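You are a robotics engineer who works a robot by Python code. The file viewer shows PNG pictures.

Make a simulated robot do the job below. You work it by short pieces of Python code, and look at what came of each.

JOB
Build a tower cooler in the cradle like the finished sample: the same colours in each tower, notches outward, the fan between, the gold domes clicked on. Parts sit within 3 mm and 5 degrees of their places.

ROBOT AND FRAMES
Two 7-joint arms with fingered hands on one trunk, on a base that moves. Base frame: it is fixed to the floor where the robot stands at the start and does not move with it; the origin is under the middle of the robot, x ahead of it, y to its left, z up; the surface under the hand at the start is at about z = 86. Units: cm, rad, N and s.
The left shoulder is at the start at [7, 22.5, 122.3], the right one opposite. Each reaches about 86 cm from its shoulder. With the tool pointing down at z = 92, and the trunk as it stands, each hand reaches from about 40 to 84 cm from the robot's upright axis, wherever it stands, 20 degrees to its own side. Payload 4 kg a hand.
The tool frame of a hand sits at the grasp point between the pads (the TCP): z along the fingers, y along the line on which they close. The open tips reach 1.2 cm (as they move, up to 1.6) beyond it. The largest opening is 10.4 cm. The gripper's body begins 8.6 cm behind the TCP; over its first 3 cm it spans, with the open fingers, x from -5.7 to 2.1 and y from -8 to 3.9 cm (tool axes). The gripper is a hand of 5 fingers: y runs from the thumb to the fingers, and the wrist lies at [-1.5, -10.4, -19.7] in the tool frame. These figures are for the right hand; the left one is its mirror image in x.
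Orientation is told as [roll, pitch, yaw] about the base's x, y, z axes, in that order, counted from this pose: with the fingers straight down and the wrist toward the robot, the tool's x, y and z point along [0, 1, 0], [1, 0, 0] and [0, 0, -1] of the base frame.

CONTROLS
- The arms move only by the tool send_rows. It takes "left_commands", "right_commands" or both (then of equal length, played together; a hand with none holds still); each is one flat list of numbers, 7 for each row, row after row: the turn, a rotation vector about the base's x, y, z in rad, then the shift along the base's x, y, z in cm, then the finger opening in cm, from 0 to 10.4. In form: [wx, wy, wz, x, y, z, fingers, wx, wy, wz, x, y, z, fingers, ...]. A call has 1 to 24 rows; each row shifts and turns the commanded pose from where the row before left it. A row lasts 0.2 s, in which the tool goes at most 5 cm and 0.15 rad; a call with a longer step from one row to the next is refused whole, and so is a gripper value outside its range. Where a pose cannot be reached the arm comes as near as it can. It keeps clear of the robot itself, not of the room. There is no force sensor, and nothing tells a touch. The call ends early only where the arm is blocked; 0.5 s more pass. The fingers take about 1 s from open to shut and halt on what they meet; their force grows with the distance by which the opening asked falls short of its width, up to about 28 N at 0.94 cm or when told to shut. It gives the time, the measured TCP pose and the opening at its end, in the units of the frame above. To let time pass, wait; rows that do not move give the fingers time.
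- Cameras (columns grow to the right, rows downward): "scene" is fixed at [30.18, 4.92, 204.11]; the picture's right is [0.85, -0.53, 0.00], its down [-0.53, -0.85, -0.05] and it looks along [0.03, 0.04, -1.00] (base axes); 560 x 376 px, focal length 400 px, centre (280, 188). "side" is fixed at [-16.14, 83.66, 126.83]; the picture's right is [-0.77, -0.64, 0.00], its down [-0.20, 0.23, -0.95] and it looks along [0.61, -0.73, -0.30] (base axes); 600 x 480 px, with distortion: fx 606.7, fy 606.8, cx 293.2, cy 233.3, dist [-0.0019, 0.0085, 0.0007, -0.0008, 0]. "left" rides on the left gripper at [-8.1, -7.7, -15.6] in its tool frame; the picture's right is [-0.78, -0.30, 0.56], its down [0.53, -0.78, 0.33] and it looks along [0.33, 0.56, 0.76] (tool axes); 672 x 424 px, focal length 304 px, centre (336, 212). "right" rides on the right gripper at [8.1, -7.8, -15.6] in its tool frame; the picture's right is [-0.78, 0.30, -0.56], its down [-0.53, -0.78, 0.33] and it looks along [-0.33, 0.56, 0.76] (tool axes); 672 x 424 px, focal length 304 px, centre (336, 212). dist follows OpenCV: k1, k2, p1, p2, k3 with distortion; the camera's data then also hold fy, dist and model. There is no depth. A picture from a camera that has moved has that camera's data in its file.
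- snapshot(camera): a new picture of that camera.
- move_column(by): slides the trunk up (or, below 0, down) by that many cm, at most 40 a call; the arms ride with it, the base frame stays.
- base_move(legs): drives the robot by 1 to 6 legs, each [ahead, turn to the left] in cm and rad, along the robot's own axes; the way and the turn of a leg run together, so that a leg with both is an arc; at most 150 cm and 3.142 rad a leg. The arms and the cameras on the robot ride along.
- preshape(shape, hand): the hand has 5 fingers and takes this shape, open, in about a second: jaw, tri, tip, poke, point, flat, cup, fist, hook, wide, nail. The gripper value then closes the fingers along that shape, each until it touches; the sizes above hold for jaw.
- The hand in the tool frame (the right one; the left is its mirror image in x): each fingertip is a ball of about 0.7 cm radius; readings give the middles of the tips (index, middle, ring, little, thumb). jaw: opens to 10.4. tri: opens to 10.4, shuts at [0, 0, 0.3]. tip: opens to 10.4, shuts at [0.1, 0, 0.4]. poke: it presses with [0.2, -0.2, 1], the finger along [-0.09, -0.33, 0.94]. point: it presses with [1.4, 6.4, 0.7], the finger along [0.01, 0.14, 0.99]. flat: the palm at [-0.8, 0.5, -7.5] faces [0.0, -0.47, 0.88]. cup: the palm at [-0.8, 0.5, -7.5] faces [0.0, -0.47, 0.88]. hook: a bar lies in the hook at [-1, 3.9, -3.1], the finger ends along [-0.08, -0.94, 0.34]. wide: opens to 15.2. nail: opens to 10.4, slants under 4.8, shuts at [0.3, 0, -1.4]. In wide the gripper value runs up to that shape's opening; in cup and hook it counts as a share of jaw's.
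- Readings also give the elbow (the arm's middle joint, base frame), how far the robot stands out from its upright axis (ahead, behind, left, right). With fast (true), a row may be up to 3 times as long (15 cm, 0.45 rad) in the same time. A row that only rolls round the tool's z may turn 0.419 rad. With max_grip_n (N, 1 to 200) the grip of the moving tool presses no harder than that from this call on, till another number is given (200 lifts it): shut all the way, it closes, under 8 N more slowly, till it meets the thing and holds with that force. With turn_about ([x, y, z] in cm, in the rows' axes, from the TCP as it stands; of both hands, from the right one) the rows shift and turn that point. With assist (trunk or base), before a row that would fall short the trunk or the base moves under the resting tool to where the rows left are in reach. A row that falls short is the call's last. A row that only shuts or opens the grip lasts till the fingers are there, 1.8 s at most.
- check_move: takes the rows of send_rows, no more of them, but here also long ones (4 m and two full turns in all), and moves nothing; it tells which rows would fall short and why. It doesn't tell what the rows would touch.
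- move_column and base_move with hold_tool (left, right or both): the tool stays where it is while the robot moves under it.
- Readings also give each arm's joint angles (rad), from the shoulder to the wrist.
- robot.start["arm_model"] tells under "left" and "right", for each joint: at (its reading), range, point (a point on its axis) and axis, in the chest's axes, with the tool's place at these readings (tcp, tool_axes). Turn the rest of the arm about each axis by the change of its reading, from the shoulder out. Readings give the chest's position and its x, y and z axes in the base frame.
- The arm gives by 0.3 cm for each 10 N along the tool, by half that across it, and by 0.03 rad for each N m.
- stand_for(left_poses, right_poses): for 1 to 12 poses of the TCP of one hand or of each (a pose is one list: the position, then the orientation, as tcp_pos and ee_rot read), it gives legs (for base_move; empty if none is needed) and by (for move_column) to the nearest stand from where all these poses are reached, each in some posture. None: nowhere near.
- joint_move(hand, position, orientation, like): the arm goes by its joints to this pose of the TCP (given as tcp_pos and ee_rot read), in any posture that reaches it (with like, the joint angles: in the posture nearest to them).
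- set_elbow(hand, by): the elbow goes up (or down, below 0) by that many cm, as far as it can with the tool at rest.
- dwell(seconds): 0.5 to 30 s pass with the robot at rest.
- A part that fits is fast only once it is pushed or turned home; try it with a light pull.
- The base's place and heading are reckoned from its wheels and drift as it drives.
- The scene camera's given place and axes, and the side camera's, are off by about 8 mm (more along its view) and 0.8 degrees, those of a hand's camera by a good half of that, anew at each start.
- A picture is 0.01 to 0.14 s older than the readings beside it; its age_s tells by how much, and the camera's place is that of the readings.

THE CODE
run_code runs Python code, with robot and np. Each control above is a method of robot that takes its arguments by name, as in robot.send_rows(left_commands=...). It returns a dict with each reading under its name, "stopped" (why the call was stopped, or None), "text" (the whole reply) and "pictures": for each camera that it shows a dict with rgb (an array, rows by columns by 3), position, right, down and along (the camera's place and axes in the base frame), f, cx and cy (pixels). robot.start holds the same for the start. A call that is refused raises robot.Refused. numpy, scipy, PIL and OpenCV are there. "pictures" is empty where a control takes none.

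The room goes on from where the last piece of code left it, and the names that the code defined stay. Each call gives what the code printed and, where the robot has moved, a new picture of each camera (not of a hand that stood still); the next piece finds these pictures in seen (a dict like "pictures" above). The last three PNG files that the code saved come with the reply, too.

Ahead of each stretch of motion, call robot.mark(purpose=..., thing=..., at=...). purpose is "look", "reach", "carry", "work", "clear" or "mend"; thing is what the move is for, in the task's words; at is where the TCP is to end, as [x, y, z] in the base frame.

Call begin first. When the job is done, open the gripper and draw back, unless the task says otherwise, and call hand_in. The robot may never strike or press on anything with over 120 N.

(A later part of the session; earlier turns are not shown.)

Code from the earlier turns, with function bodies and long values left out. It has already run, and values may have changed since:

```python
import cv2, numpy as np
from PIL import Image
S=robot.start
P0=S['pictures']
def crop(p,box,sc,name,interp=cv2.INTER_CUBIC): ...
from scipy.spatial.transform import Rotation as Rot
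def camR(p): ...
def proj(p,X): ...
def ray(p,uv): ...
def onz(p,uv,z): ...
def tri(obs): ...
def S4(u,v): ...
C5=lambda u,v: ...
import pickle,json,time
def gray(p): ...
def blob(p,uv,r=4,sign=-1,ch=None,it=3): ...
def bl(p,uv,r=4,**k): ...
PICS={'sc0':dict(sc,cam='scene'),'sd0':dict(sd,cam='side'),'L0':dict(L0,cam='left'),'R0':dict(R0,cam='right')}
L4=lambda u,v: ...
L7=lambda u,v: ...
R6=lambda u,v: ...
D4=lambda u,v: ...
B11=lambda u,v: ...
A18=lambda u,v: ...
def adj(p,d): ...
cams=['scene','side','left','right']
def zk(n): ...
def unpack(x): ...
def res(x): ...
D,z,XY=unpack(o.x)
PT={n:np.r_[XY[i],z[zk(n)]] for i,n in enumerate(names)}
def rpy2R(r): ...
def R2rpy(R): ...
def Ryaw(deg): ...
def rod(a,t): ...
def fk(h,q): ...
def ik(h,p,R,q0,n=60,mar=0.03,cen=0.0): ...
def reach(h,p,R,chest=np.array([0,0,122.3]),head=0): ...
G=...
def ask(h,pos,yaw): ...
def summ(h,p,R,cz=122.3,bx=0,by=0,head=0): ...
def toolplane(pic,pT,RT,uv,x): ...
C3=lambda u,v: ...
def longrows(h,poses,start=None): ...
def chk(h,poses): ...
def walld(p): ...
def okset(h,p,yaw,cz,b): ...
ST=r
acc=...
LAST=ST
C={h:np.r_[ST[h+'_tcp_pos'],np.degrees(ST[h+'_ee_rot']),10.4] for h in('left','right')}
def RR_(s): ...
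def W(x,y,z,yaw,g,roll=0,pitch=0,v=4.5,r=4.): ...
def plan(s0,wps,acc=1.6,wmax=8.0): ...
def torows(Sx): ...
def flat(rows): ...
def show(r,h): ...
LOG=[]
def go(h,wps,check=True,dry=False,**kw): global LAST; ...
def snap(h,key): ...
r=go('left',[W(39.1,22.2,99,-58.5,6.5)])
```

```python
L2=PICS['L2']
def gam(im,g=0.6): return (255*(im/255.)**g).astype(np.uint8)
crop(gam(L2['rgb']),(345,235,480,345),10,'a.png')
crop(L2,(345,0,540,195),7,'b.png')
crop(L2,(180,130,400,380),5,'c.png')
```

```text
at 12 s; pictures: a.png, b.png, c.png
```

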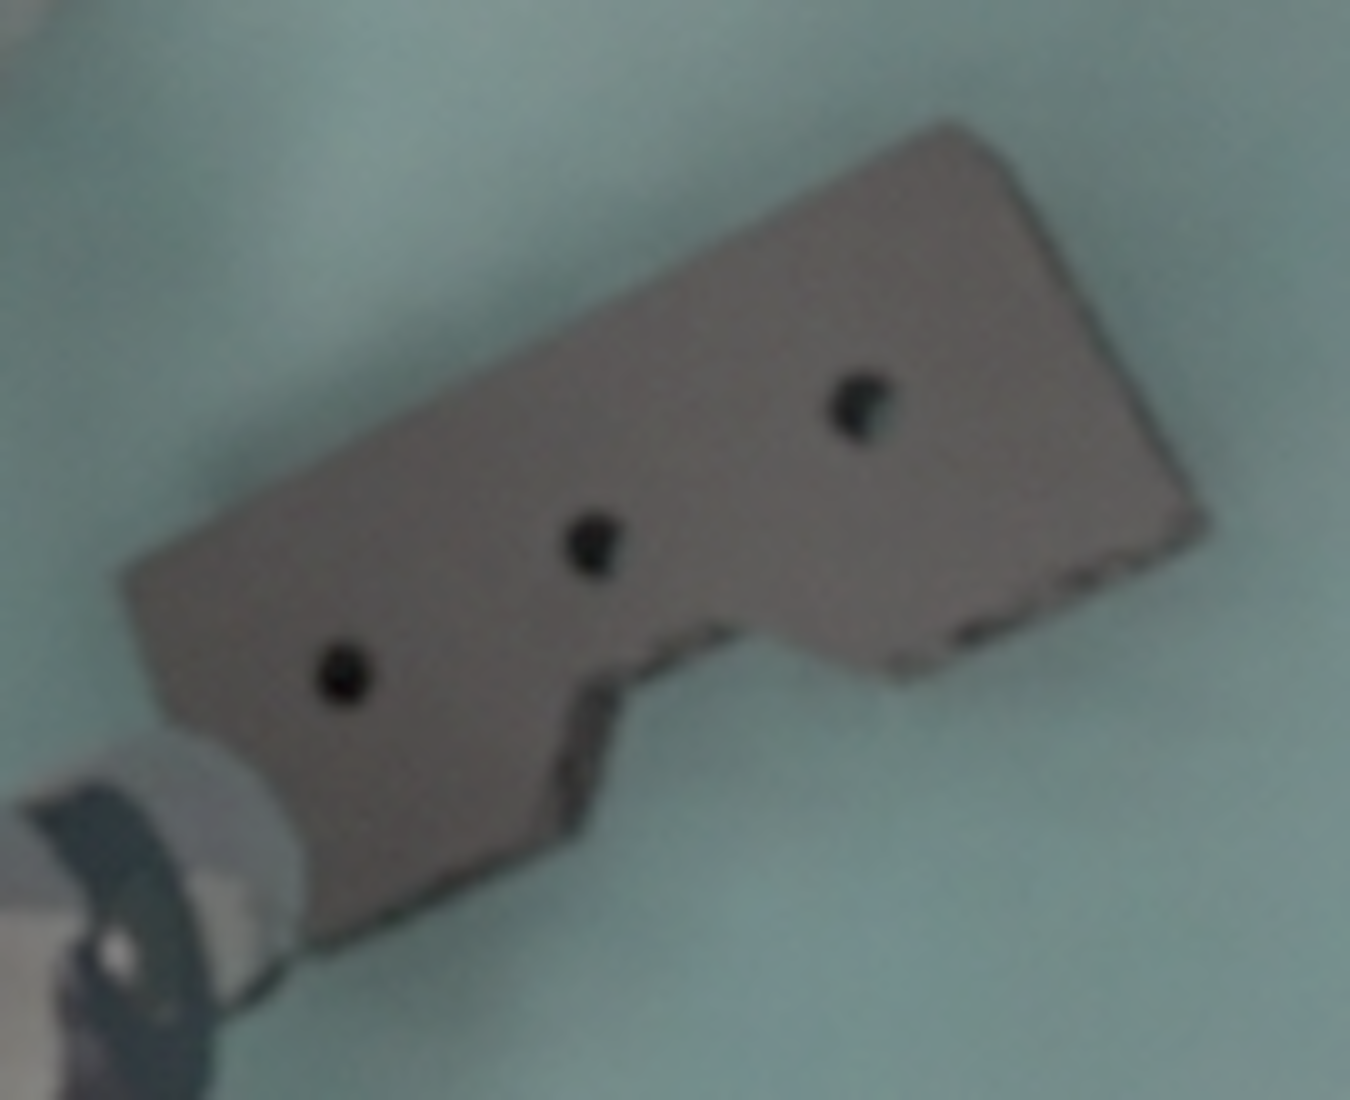

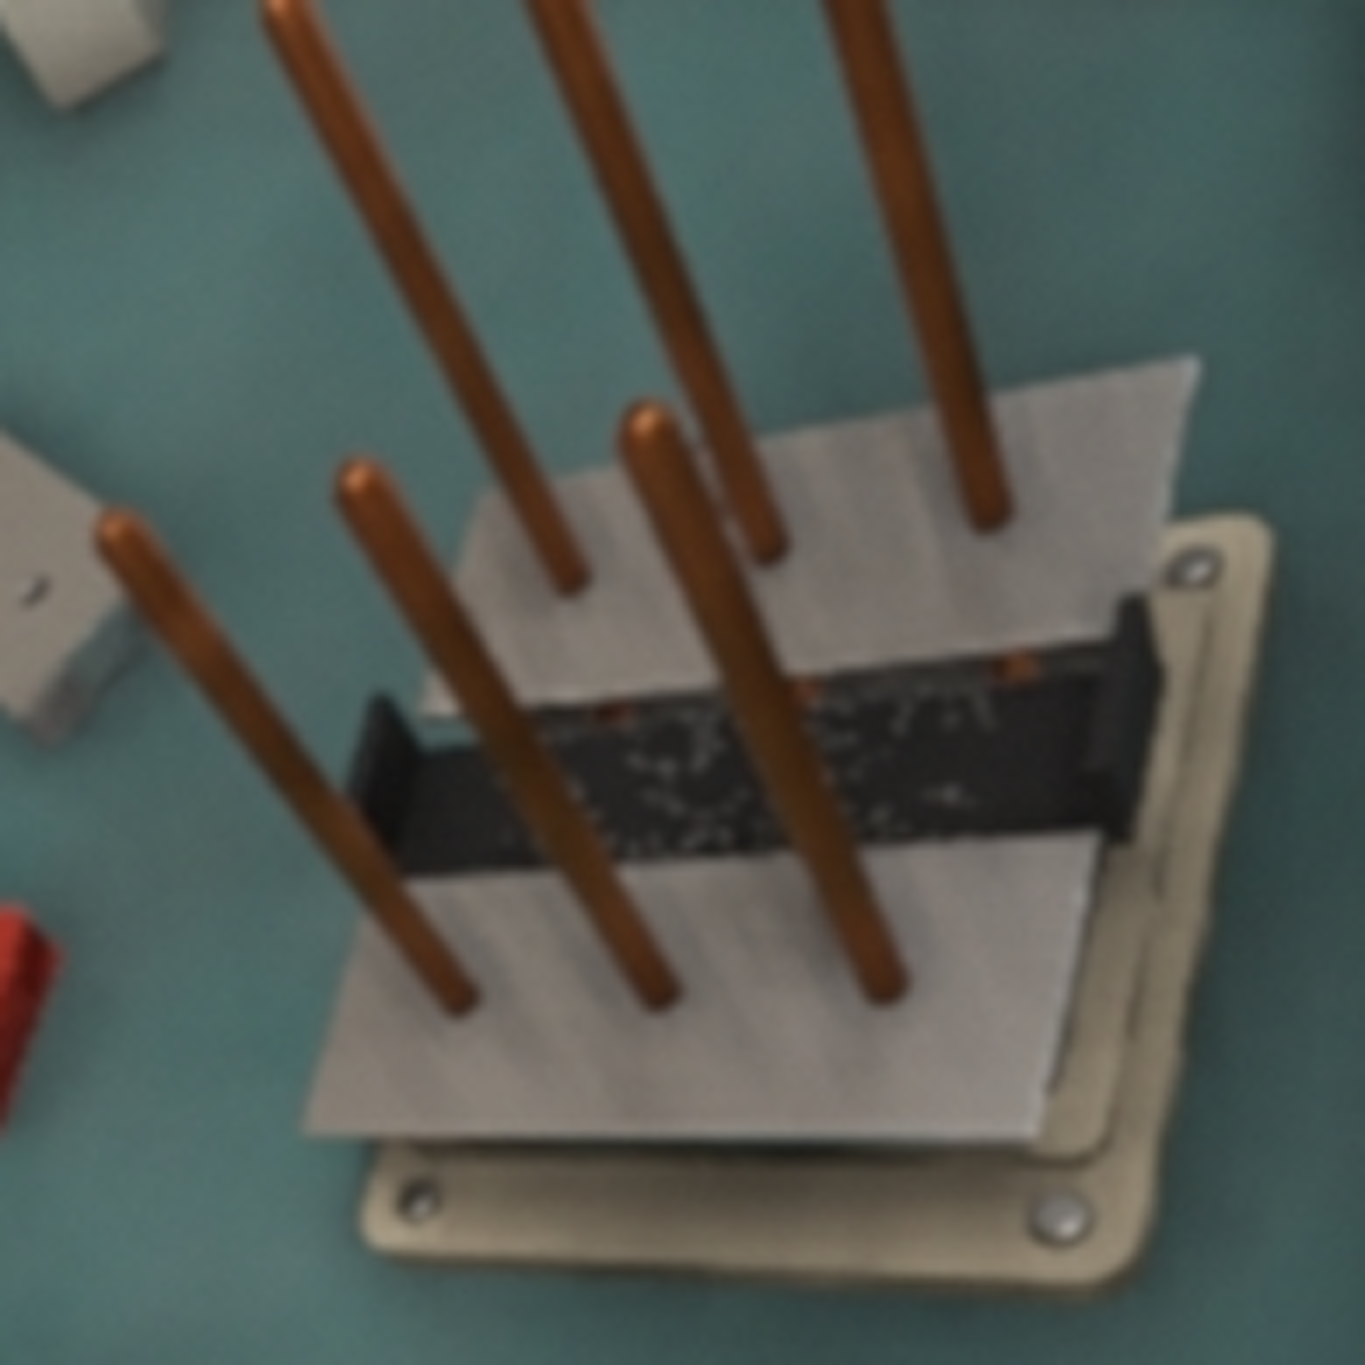

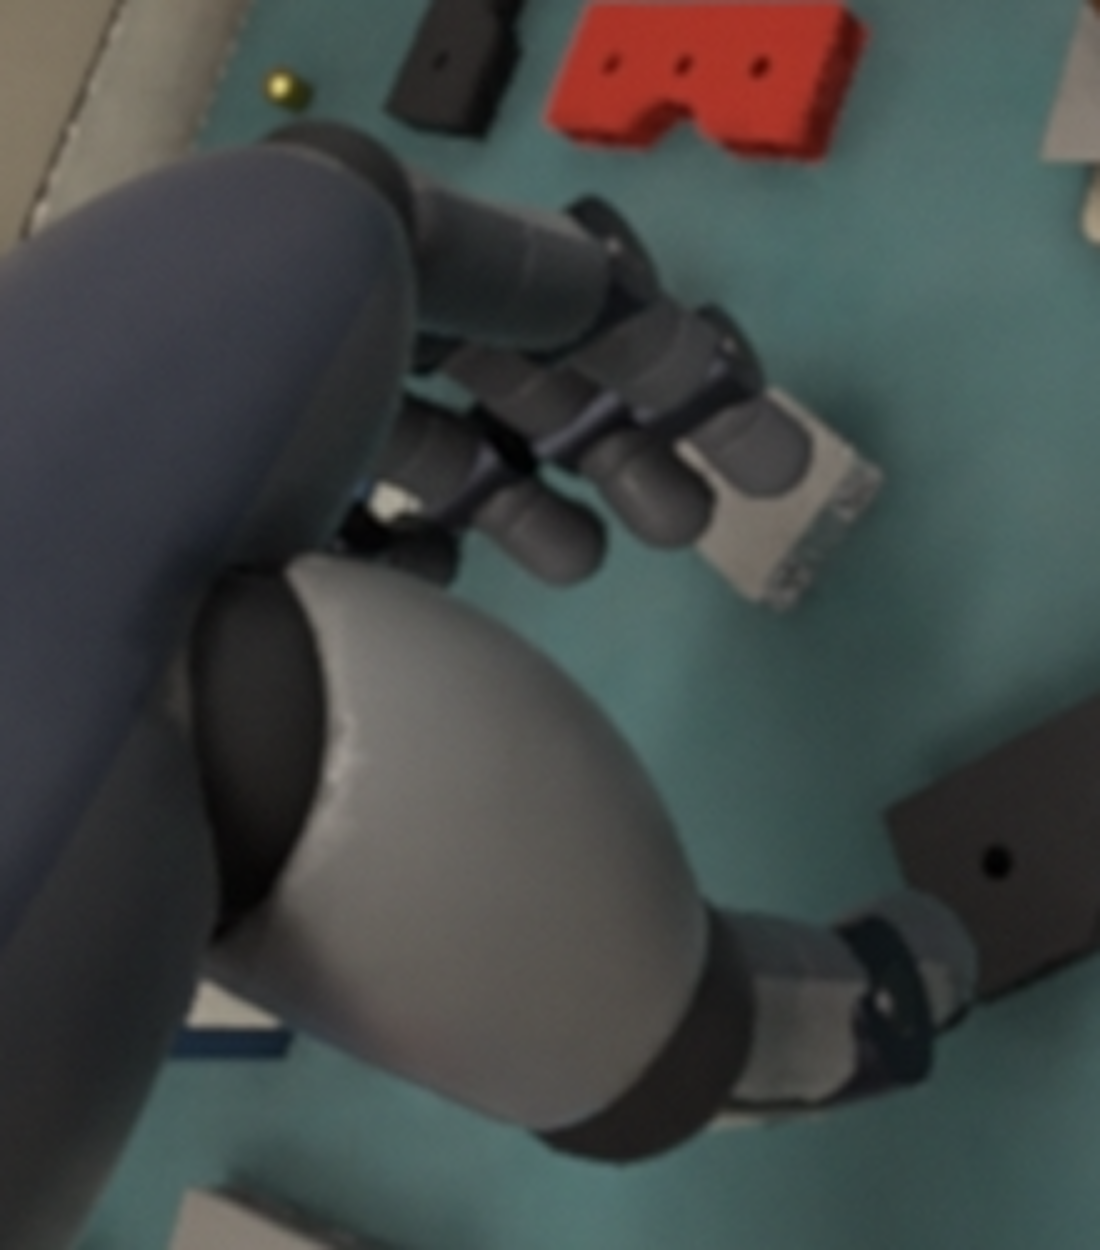

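```python
from scipy.ndimage import map_coordinates
from scipy.sparse import lil_matrix
SH=dict(pitch=2.8,hl=5.0,a=2.1,b=2.1,c=0.95,d=0.8,e=1.8,zt=85.75,th=1.42,cth=0.6,row=3.41,ztip=100.0,zpl=90.0,chl=5.0,cw=2.1,hr=0.34,pr=0.3)
OBJ={k:np.array([x,y,np.radians(w)]) for k,(x,y,w) in G.items()}
OBJ['P']=np.array([35.32,5.58,np.radians(80.4)])   # u: to the left tower, v: long axis
CAL={c:D[c].copy() for c in cams}; OLD=np.zeros(3); PN={}
OLDPICS={'L0','R0'}
def cam_of(k,CAL=None,OLD_=None,PN_=None):
    CAL=CAL or globals()['CAL']; o=OLD if OLD_ is None else OLD_; pn=PN if PN_ is None else PN_
    p=PICS[k]; q=adj(p,CAL[p['cam']])
    if k in pn:
        d=pn[k];Rn=Rot.from_rotvec(d[:3]).as_matrix(); q['position']=q['position']+d[3:]
        for a in('right','down','along'):q[a]=Rn@q[a]
    if k in OLDPICS or p['cam'] in('scene','side'):
        Rn=rod([0,0,1.],o[2]);q['position']=Rn@q['position']+[o[0],o[1],0]
        for a in('right','down','along'):q[a]=Rn@q[a]
    return q
def toW(o,l):
    c,s=np.cos(o[2]),np.sin(o[2]);l=np.atleast_2d(l);return np.c_[o[0]+c*l[:,0]-s*l[:,1],o[1]+s*l[:,0]+c*l[:,1],l[:,2]]
def poly(sh,cover=False):
    if cover: w,l=sh['cw'],sh['chl'];return np.array([(w,-l),(w,l),(-w,l),(-w,-l)])
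    a,b,c,d,e,l=[sh[k] for k in('a','b','c','d','e','hl')]
    return np.array([(a,-l),(a,l),(-b,l),(-b,e),(-c,d),(-c,-d),(-b,-e),(-b,-l)])
def samp(im,uv): return np.stack([map_coordinates(im[...,c],[uv[...,1]-.5,uv[...,0]-.5],order=1,mode='nearest') for c in range(3)],-1)
def edge(im,uv,n,w=3.,tl=1.,sig=None):
    s=np.arange(-w-1.5,w+1.51,.25);t=np.array([-n[1],n[0]])
    pr=samp(im,uv+s[:,None,None]*n+np.linspace(-tl,tl,5)[None,:,None]*t).mean(1)
    g=np.linalg.norm(pr[4:]-pr[:-4],axis=1);s2=s[2:-2]
    i=np.argmax(g*np.exp(-.5*(s2/(sig or w))**2)*(np.abs(s2)<=w))
    while 0<i<len(g)-1 and max(g[i-1],g[i+1])>g[i]: i+=1 if g[i+1]>g[i-1] else -1
    if abs(s2[i])>w: return None
    lo=hi=i
    while lo>0 and g[lo-1]>.55*g[i] and g[lo-1]<=g[lo]*1.02: lo-=1
    while hi<len(g)-1 and g[hi+1]>.55*g[i] and g[hi+1]<=g[hi]*1.02: hi+=1
    ww=g[lo:hi+1]-.55*g[i];x=(ww*s2[lo:hi+1]).sum()/ww.sum()
    return x,g[i],samp(im,uv+(x+2.5)*n[None])[0],samp(im,uv+(x-2.5)*n[None])[0]
def teal(c): return c[1]>c[0]*1.12 and c[2]>c[0]*1.05 and c[1]>c[2]*0.93
def handmask(h,tips):
    p=P0[h];pT=np.array(S[h+'_tcp_pos']);RT=rpy2R(S[h+'_ee_rot']);q=adj(p,CAL[h]);m=np.zeros((424,672),np.uint8);sg=1 if h=='right' else -1
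    def ball(X,r):
        Xw=pT+RT@X;uv=proj(q,Xw)[0];d=(Xw-q['position'])@q['along'];cv2.circle(m,(int(uv[0]),int(uv[1])),int(r*304/d)+2,1,-1)
    def cap(A,B,r1,r2):
        for t in np.linspace(0,1,12): ball(A+(B-A)*t,r1+(r2-r1)*t)
    tips=np.array(tips)
    for i in range(4):
        M=np.array([tips[i,0],3.4,-7.]);K=np.array([tips[i,0],.55*tips[i,1]+2.1,-2.4+tips[i,2]*.5]);cap(tips[i],K,.85,1.15);cap(K,M,1.15,1.1)
    T=tips[4];M=np.array([0,.3*T[1]-2.7,-3.9]);cap(T,M,.9,1.2);Cc=np.array([0,-2.3,-8.4]);cap(M,(M+Cc)/2,1.1,1.6);cap((M+Cc)/2,Cc,1.6,1.3)
    pl=np.array([(0,285),(60,270),(130,205),(200,165),(245,150),(268,165),(265,220),(240,260),(215,330),(185,424),(0,424)])
    if h=='right': pl[:,0]=672-pl[:,0]
    cv2.fillPoly(m,[pl.astype(np.int32)],1);return m
def inside(q,uv,m=None,b=5):
    H_,W_=q['rgb'].shape[:2]
    if not(b<uv[0]<W_-b and b<uv[1]<H_-b): return False
    return m is None or not m[int(uv[1]),int(uv[0])]
def find_hole(q,im,X,ex,ey,r,w=2.):
    uv=proj(q,X)[0]
    for it in range(3):
        A=[];B=[];c0=proj(q,X)[0]
        for a in np.linspace(0,2*np.pi,20,endpoint=False):
            e=proj(q,X+r*(np.cos(a)*ex+np.sin(a)*ey))[0];t=proj(q,X+r*(np.cos(a+.05)*ex+np.sin(a+.05)*ey))[0]-e
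            n=np.array([t[1],-t[0]]);n/=np.linalg.norm(n);n*=np.sign(n@(e-c0))
            o=edge(im,e-c0+uv,n,w if it==0 else 1.5,.3)
            if o and o[1]>4: A.append([n[0],n[1],1]);B.append(o[0])
        if len(A)<12: return None
        A=np.array(A);B=np.array(B);ww=np.ones(len(B))
        for _ in range(4): x=np.linalg.lstsq(A*ww[:,None],B*ww,rcond=None)[0];ww=1/np.sqrt(1+((A@x-B)/.25)**2)
        uv=uv+x[:2]
    return uv,x[2],np.median(np.abs(A@x-B))
# an observation: (kind,i,t,level,uv,n,sigma)
def loc(ob,sh,cover):
    kind,i,t,lev=ob[:4];th=sh['cth' if cover else 'th']
    if kind=='h': return np.array([0,i*sh['pitch'],th])
    if kind=='e': P_=poly(sh,cover);p=P_[i]+(P_[(i+1)%len(P_)]-P_[i])*t;return np.array([p[0],p[1],th*lev])
def measure_pack(q,Rw,pw,cover=False,m=None,w=3.,need_teal=True,holes=True,bottom=True):
    im=q['rgb'].astype(float);out=[];P_=poly(SH,cover);cl=Rw.T@(q['position']-pw)
    if ((pw-q['position'])@q['along'])<8: return out
    pxcm=q['f']/np.linalg.norm(pw-q['position'])
    for i in range(len(P_)):
        A,B=P_[i],P_[(i+1)%len(P_)];L=np.linalg.norm(B-A);nrm=np.array([B[1]-A[1],A[0]-B[0]])/L
        face=(cl[:2]-A)@nrm>0;lev=0 if face else 1
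        if face and (not bottom or(not cover and i in(3,4,5))): continue
        k=max(1,int(min((L-.8)*pxcm/5,10)))
        for t in np.linspace(.45/L,1-.45/L,k+2)[1:-1] if k<3 else np.linspace(.45/L,1-.45/L,k):
            ob=('e',i,t,lev);X=pw+Rw@loc(ob,SH,cover);uv=proj(q,X)[0]
            if not inside(q,uv,m):continue
            tt=proj(q,X+Rw@np.r_[(B-A)/L*.1,0])[0]-uv;n=np.array([tt[1],-tt[0]]);n/=np.linalg.norm(n)
            n*=np.sign(n@(proj(q,X+Rw@np.r_[nrm*.1,0])[0]-uv));o=edge(im,uv,n,w,1.5)
            if o and o[1]>5 and(not need_teal or(teal(o[2]) and not teal(o[3]))): out.append(ob+(uv+o[0]*n,n,.3 if lev else .6))
    for i in(-1,0,1) if holes else():
        ob=('h',i,0,1);X=pw+Rw@loc(ob,SH,cover);uv=proj(q,X)[0]
        if not inside(q,uv,m,7):continue
        if pxcm<7:
            if cl[2]/np.linalg.norm(cl)<.8: continue
            u2=bl(q,uv,max(2.2,pxcm*.6));o=(u2,0,0) if np.isfinite(u2).all() and np.linalg.norm(u2-uv)<w else None
        else: o=find_hole(q,im,X,Rw[:,0],Rw[:,1],SH['hr'],min(w,pxcm*.3))
        if o and o[2]<.35: out+=[ob+(o[0],np.array(n),.2) for n in([1.,0],[0,1.])]
    return out
def packpose(k): return rod([0,0,1.],OBJ[k][2]),np.r_[OBJ[k][:2],SH['zt']]
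def pipeloc(ob,sh):
    kind,(s,i),t=ob[:3]
    if kind=='l': return np.array([s*sh['row'],i*sh['pitch'],t])
    if kind=='t': return np.array([s*sh['row'],i*sh['pitch'],sh['ztip']-t])
def cop(c): return c[0]>c[1]*1.25 and c[0]>c[2]*1.4
def measure_pipes(q,m=None,w=2.5,zmin=90.6,sides=(-1,1),o_=None):
    im=q['rgb'].astype(float);out=[];o_=OBJ['P'] if o_ is None else o_
    for s in sides:
      for i in(-1,0,1):
        for z in np.arange(99.0,zmin,-.7):
            ob=('l',(s,i),z,0);X=toW(o_,pipeloc(ob,SH))[0];dd=(X-q['position'])@q['along']
            if dd<5: continue
            uv=proj(q,X)[0];tt=proj(q,X+[0,0,.1])[0]-uv
            if np.linalg.norm(tt)<.15*.1*q['f']/dd: continue
            n=np.array([tt[1],-tt[0]]);n/=np.linalg.norm(n);sd_=np.cross(X-q['position'],[0,0,1.]);sd_/=np.linalg.norm(sd_)
            hw=abs((proj(q,X+sd_*SH['pr'])[0]-uv)@n)
            if not(inside(q,uv+n*hw,m) and inside(q,uv-n*hw,m)):continue
            e1=edge(im,uv+n*hw,n,min(w,hw*.9),1.5);e2=edge(im,uv-n*hw,-n,min(w,hw*.9),1.5)
            if not(e1 and e2) or min(e1[1],e2[1])<5 or abs(e1[0]+e2[0])>1.2 or cop(e1[2]) or cop(e2[2]):continue
            c=uv+n*(e1[0]-e2[0])/2
            if cop(samp(im,c[None])[0]): out.append(ob+(c,n,.3,(e1[0]+e2[0])/2/hw))
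    return out
def draw(k,box,sc_,name,objs=None,extra=None):
    q=cam_of(k);x0,y0,x1,y1=box;im=cv2.resize(gam(q['rgb'][y0:y1,x0:x1],.75),None,fx=sc_,fy=sc_,interpolation=cv2.INTER_CUBIC)
    T=lambda uv:((np.array(uv)-[x0,y0])*sc_).astype(np.int32)
    for o in (OBJ if objs is None else objs):
        if o=='P':
            for s in(-1,1):
                for i in(-1,0,1):
                    X=toW(OBJ['P'],[[s*SH['row'],i*SH['pitch'],z] for z in(SH['zpl'],SH['ztip'])])
                    if((X-q['position'])@q['along']).min()>3: cv2.polylines(im,[T(proj(q,X))],False,(0,255,255),1)
        else: drawpack(im,T,q,*packpose(o),o[0]=='W')
    for o,obs in EO.get(k,{}).items():
        for ob in obs: cv2.circle(im,tuple(int(v) for v in T(ob[4])),2,(255,255,0),-1)
    if extra: extra(im,T,q)
    Image.fromarray(im).save(name)
def drawpack(im,T,q,Rw,pw,cover,col=(0,255,0)):
    if(pw-q['position'])@q['along']<8:return
    P_=poly(SH,cover);th=SH['cth' if cover else 'th']
    cv2.polylines(im,[T(proj(q,pw+np.c_[P_,np.full(len(P_),th)]@Rw.T))],True,col,1)
    a=np.linspace(0,6.28,24)
    for i in(-1,0,1): cv2.polylines(im,[T(proj(q,pw+np.c_[SH['hr']*np.cos(a),SH['hr']*np.sin(a)+i*SH['pitch'],a*0+th]@Rw.T))],True,col,1)
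EO={}
for k in('K1','K2','K3','G2','G3','G4','G5','R1','R2','W1','W2'): OBJ[k][:2]=PT[k+'b'][:2]
draw('L2',(180,0,640,424),3,'a.png');draw('L1',(330,80,672,424),3,'b.png');draw('R1',(0,100,340,424),3,'c.png')
```

```text
at 12 s; pictures: a.png, b.png, c.png
```

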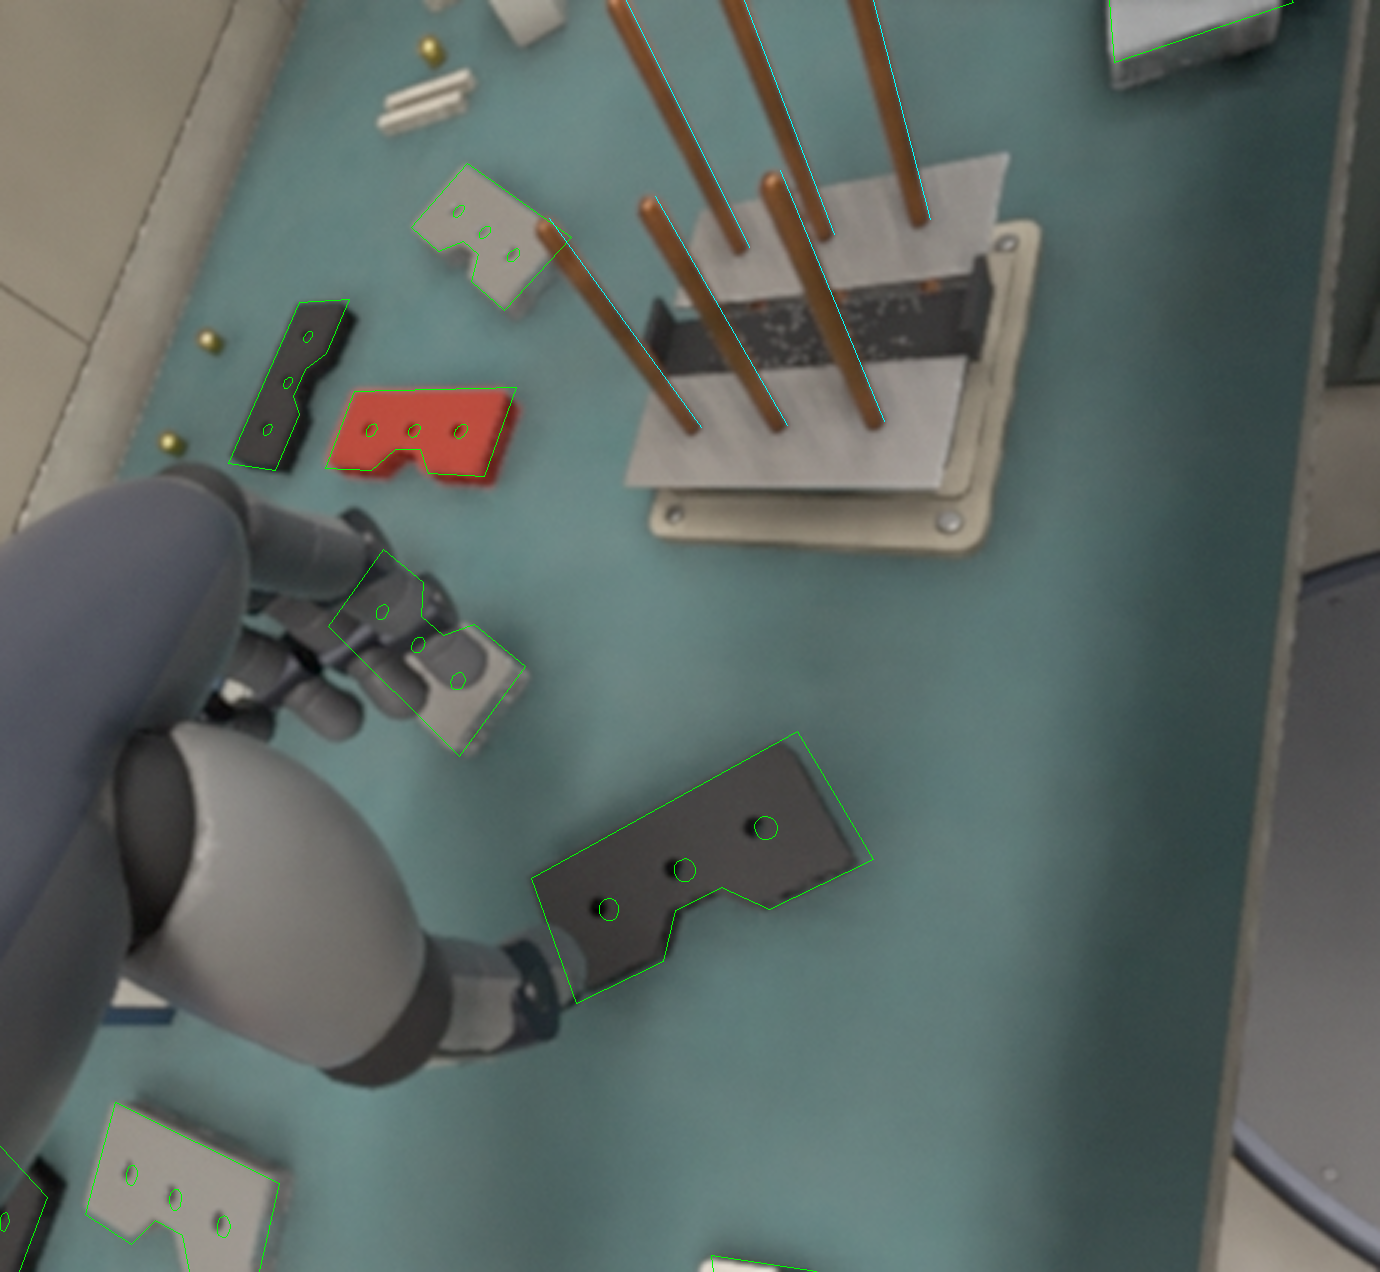

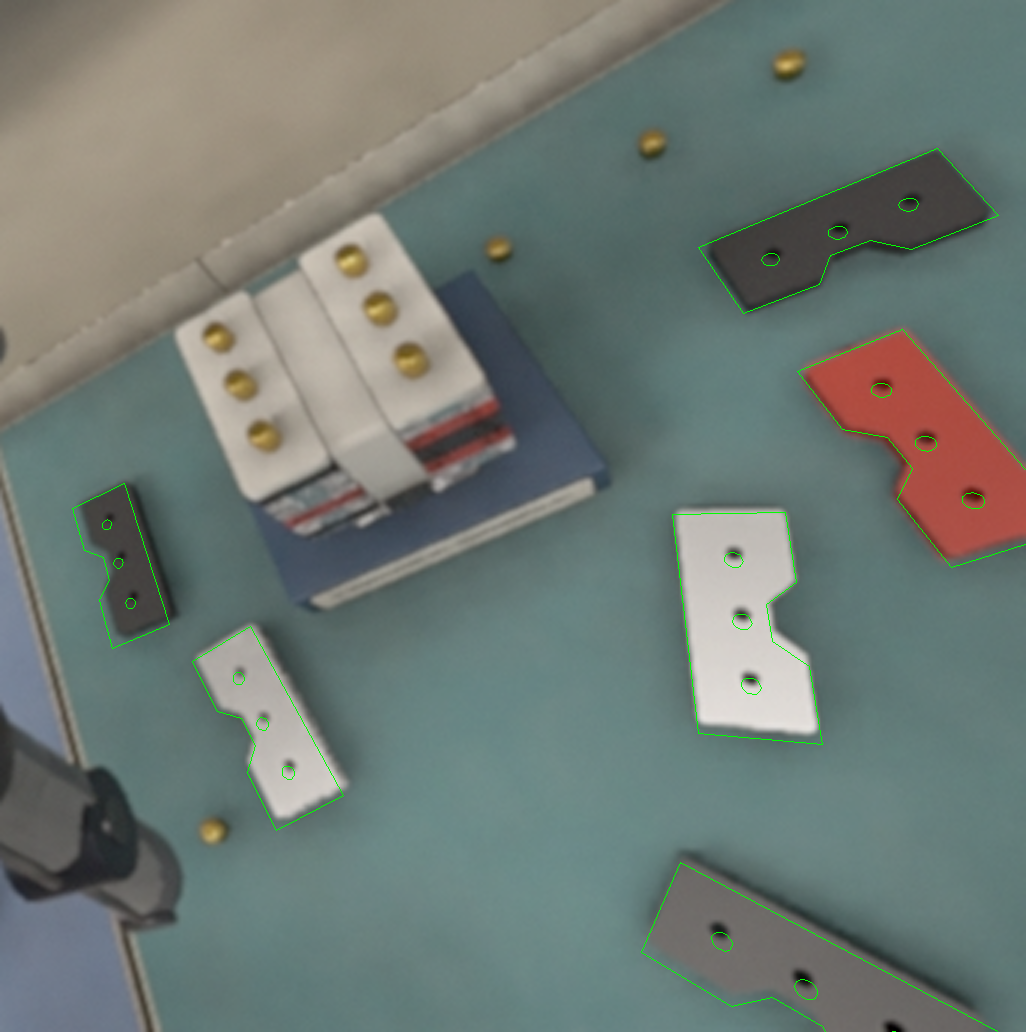

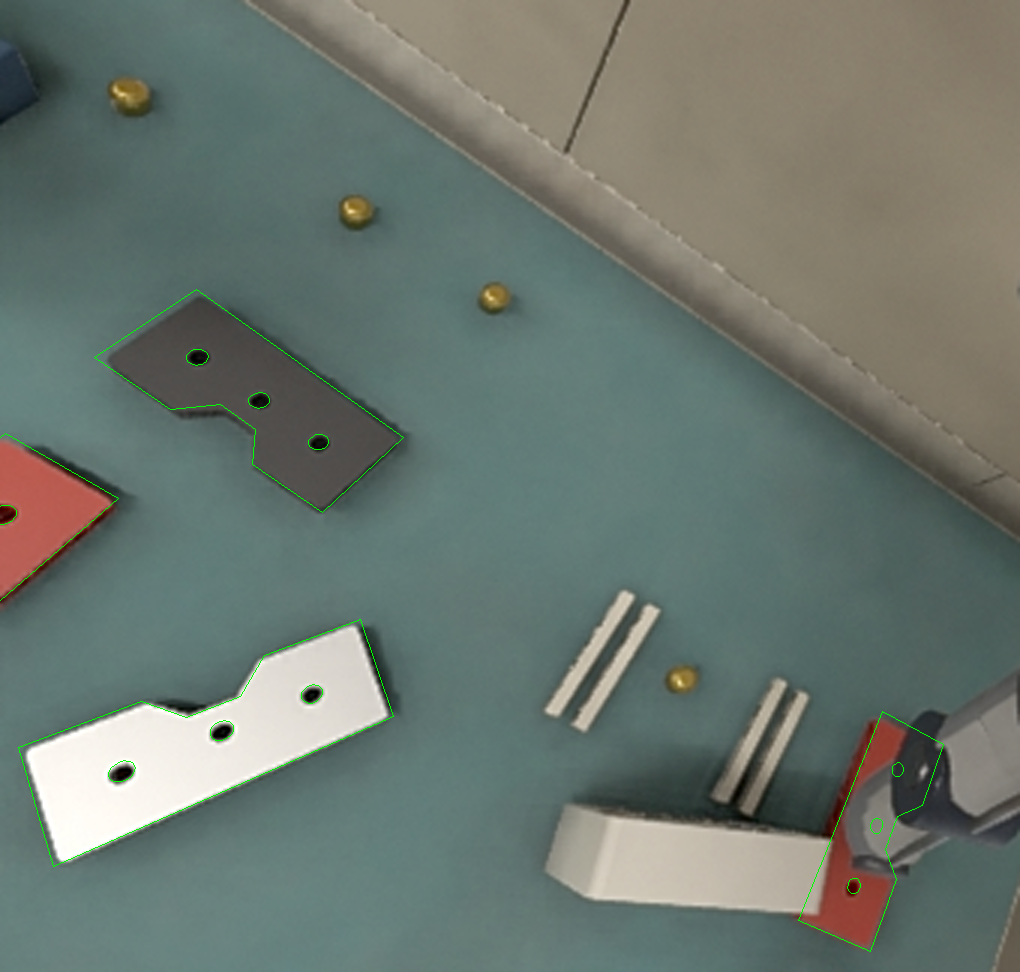

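```python
SH['hl']=4.8;SH['chl']=4.8
MASK={'L0':handmask('left',S['left_fingertips']),'R0':handmask('right',S['right_fingertips'])}
MASK['L1']=MASK['L0'];MASK['R1']=MASK['R0'];MASK['L2']=handmask('left',LAST['left_fingertips'])
VIS={k:set(OBJ) for k in PICS}
def measure(k,w=3.):
    q=cam_of(k);E={}
    for o in VIS[k]:
        if o=='P':
            if PICS[k]['cam']!='scene': E[o]=measure_pipes(q,MASK.get(k),w,zmin=ZMIN.get(k,90.6))
        else:
            ob=measure_pack(q,*packpose(o),cover=o[0]=='W',m=MASK.get(k),w=w if PICS[k]['cam'] in C else min(w,2))
            if sum(b[0]=='e' for b in ob)>=5: E[o]=ob
    EO[k]={o:v for o,v in E.items() if v}
ZMIN={}
SK=list(SH)
def lin(o,ob):
    f=(lambda sh:pipeloc(ob,sh)) if o=='P' else (lambda sh:loc(ob,sh,o[0]=='W')+[0,0,sh['zt']])
    b=f(SH);return b,np.array([f({**SH,k:SH[k]+1})-b for k in SK]).T
def ba(keys,free=('pitch','hl','a','b','c','d','e','zt','th','cth','row','chl','cw'),verbose=True,fixcal=False):
    global OLD
    objs=sorted({o for k in keys for o in EO[k]});hk=[k for k in keys if PICS[k]['cam'] in C];dat={}
    for k in keys:
        r=[(objs.index(o),)+lin(o,ob)+tuple(ob[4:7]) for o,v in EO[k].items() for ob in v]
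        if r: dat[k]=[np.array(c) for c in zip(*r)]
    fi=[SK.index(k) for k in free];n0=24+3+len(fi);n1=n0+3*len(objs)
    x0=np.r_[np.concatenate([CAL[c] for c in cams]),OLD,np.zeros(len(fi)),np.concatenate([OBJ[o] for o in objs]),np.concatenate([PN.get(k,np.zeros(6)) for k in hk])]
    def un(x):
        ds=np.zeros(len(SK));ds[fi]=x[27:n0]
        return {c:x[6*i:6*i+6] for i,c in enumerate(cams)},x[24:27],ds,x[n0:n1].reshape(-1,3),{k:x[n1+6*i:n1+6*i+6] for i,k in enumerate(hk)}
    def rk(k,U):
        cal,old,ds,O,pn=U;oi,b,A,uv,n,sg=dat[k];l=b+A@ds;o=O[oi];c,s=np.cos(o[:,2]),np.sin(o[:,2])
        X=np.c_[o[:,0]+c*l[:,0]-s*l[:,1],o[:,1]+s*l[:,0]+c*l[:,1],l[:,2]]
        return ((proj(cam_of(k,cal,old,pn),X)-uv)*n).sum(1)/sg
    def pri(x,U):
        cal,old,ds,O,pn=U;r=[]
        for c in cams:
            s=1 if c in('scene','side') else .55
            r+=list(cal[c][:3]/(0.009*s))+list(cal[c][3:]/(np.array([.5,.5,.9])*s))
        for k in hk: r+=list(pn[k][:3]/.0012)+list(pn[k][3:]/.06)
        return np.r_[r,old/[.5,.5,.01],x[27:n0]/.3,(x[n0:n1]-x0[n0:n1])/1.]
    x=x0.copy();ks=list(dat)
    for it in range(6):
        U=un(x);r0={k:rk(k,U) for k in ks};wt={k:.6/np.sqrt(1+(r0[k]/(6 if it<2 else 1.5))**2) for k in ks};p0=pri(x,U)
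        r=np.concatenate([r0[k]*wt[k] for k in ks]+[p0]);J=np.zeros((len(r),len(x)));off=np.r_[0,np.cumsum([len(r0[k]) for k in ks])]
        for j in range(len(x)):
            x2=x.copy();x2[j]+=1e-5;U2=un(x2)
            for a,k in enumerate(ks):
                if j<24 and cams[j//6]!=PICS[k]['cam']:continue
                if j>=n1 and hk[(j-n1)//6]!=k:continue
                if n0<=j<n1 and objs[(j-n0)//3] not in EO[k]:continue
                J[off[a]:off[a+1],j]=(rk(k,U2)-r0[k])*wt[k]/1e-5
            J[off[-1]:,j]=(pri(x2,U2)-p0)/1e-5
        Hh=J.T@J;x=x-np.linalg.solve(Hh,J.T@r)
    U=un(x);cal,OLD,ds,O,pn=U;sd_=np.sqrt(np.diag(np.linalg.inv(Hh)))
    if verbose:
        print({k:(len(dat[k][0]),float(np.median(np.abs(rk(k,U))).round(2))) for k in ks})
        for i,c in enumerate(cams):print(c,np.degrees(cal[c][:3]),cal[c][3:],'sd',np.degrees(sd_[6*i:6*i+3]),sd_[6*i+3:6*i+6])
    CAL.update(cal);PN.update(pn)
    for i,k in enumerate(SK):SH[k]=float(SH[k]+ds[i])
    for i,o in enumerate(objs):OBJ[o]=O[i].copy()
    if verbose:
        print('old',OLD,{k:round(v,3) for k,v in SH.items()},'sd zt',sd_[27+free.index('zt')].round(3) if 'zt' in free else '')
        print({o:(round(float(OBJ[o][0]),2),round(float(OBJ[o][1]),2),round(float(np.degrees(OBJ[o][2])),2)) for o in objs})
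        print({k:np.r_[np.degrees(pn[k][:3]),pn[k][3:]].round(2).tolist() for k in hk[-6:]})
KEYS=['sc0','sc1','sd1','L0','R0','L1','R1','L2']
t0=time.time()
for w in(4,3,2):
    for k in KEYS:measure(k,w)
    ba(KEYS,verbose=w==2)
print(time.time()-t0)
print(np.median([o[7] for o in EO['L2']['P']]))
draw('L2',(180,0,640,424),3,'a.png');draw('L1',(330,80,672,424),3,'b.png');draw('sd1',(200,180,560,400),4,'c.png')
```

```text
code4:13: RuntimeWarning: invalid value encountered in scalar divide
  u,v=(w*xs).sum()/w.sum(),(w*ys).sum()/w.sum()
Traceback (most recent call last):
  File "code17", line 12, in measure
    ob=measure_pack(q,*packpose(o),cover=o[0]=='W',m=MASK.get(k),w=w if PICS[k]['cam'] in C else min(w,2))
  File "code16", line 95, in measure_pack
    u2=bl(q,uv,max(2.2,pxcm*.6));o=(u2,0,0) if np.isfinite(u2).all() and np.linalg.norm(u2-uv)<w else None
  File "code4", line 15, in bl
    def bl(p,uv,r=4,**k): return blob(p,np.array(uv)-0.5,r,**k)
                                 ~~~~^^^^^^^^^^^^^^^^^^^^^^^^^^
  File "code4", line 8, in blob
    R=int(np.ceil(r*1.5))+1; x0,y0=int(round(u)),int(round(v))
                                       ~~~~~^^^
ValueError: cannot convert float NaN to integer
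at 12 s; pictures: none, as the robot has not moved
```

```python
import warnings;warnings.filterwarnings('ignore')
def bl(p,uv,r=4,**k):
    try: return blob(p,np.array(uv)-0.5,r,**k)
    except Exception: return np.array([np.nan,np.nan])
t0=time.time()
for w in(4,3,2):
    for k in KEYS:measure(k,w)
    ba(KEYS,verbose=w==2)
print(time.time()-t0)
print(np.median([o[7] for o in EO['L2']['P']]))
draw('L2',(180,0,640,424),3,'a.png');draw('L1',(330,80,672,424),3,'b.png');draw('sd1',(200,180,560,400),4,'c.png')
```

```text
{'sc0': (230, 0.3), 'sc1': (174, 0.3), 'sd1': (276, 0.37), 'L0': (174, 0.54), 'R0': (55, 0.33), 'L1': (145, 0.41), 'R1': (69, 0.32), 'L2': (175, 0.37)}
scene [ 0.011  0.502 -0.145] [0.649 0.281 0.294] sd [0.135 0.179 0.14 ] [0.369 0.288 0.301]
side [ 0.21   0.309 -0.424] [-0.297 -0.015  0.404] sd [0.052 0.142 0.053] [0.239 0.2   0.255]
left [-0.173  0.101  0.111] [-0.106  0.047  0.215] sd [0.101 0.083 0.113] [0.128 0.115 0.166]
right [ 0.062  0.338 -0.009] [-0.078 -0.141 -0.074] sd [0.18  0.184 0.142] [0.179 0.17  0.198]
old [ 0.129  0.214 -0.006] {'pitch': 2.798, 'hl': 4.805, 'a': 2.009, 'b': 2.008, 'c': 1.03, 'd': 0.657, 'e': 1.662, 'zt': 86.002, 'th': 1.313, 'cth': 0.522, 'row': 3.388, 'ztip': 100.0, 'zpl': 90.0, 'chl': 4.82, 'cw': 2.025, 'hr': 0.34, 'pr': 0.3} sd zt 0.198
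{'G1': (58.52, 36.19, -92.14), 'G2': (51.49, 14.25, 55.02), 'G3': (51.81, -6.58, -135.68), 'G4': (25.25, -8.92, -0.96), 'G5': (35.03, -33.57, -125.47), 'K1': (71.58, 39.16, -101.42), 'K2': (39.47, 22.1, -59.04), 'K3': (63.54, -1.11, -15.43), 'K4': (44.99, -35.58, -8.44), 'P': (35.61, 5.56, 80.43), 'R1': (53.91, 3.79, -102.45), 'R2': (54.72, -34.33, 82.29), 'R3': (22.44, -30.99, -20.8), 'W1': (35.34, 36.68, 9.64), 'W2': (33.71, -21.49, -42.01)}
{'L0': [-0.04, -0.01, -0.01, 0.01, -0.02, -0.06], 'R0': [0.02, 0.02, 0.02, -0.02, 0.03, -0.01], 'L1': [0.04, -0.0, -0.02, -0.02, 0.04, 0.06], 'R1': [-0.04, -0.03, -0.03, 0.02, -0.02, 0.01], 'L2': [0.02, 0.0, 0.03, -0.0, -0.02, 0.0]}
13.19336986541748
-0.12241930108618007
at 12 s; pictures: a.png, b.png, c.png
```

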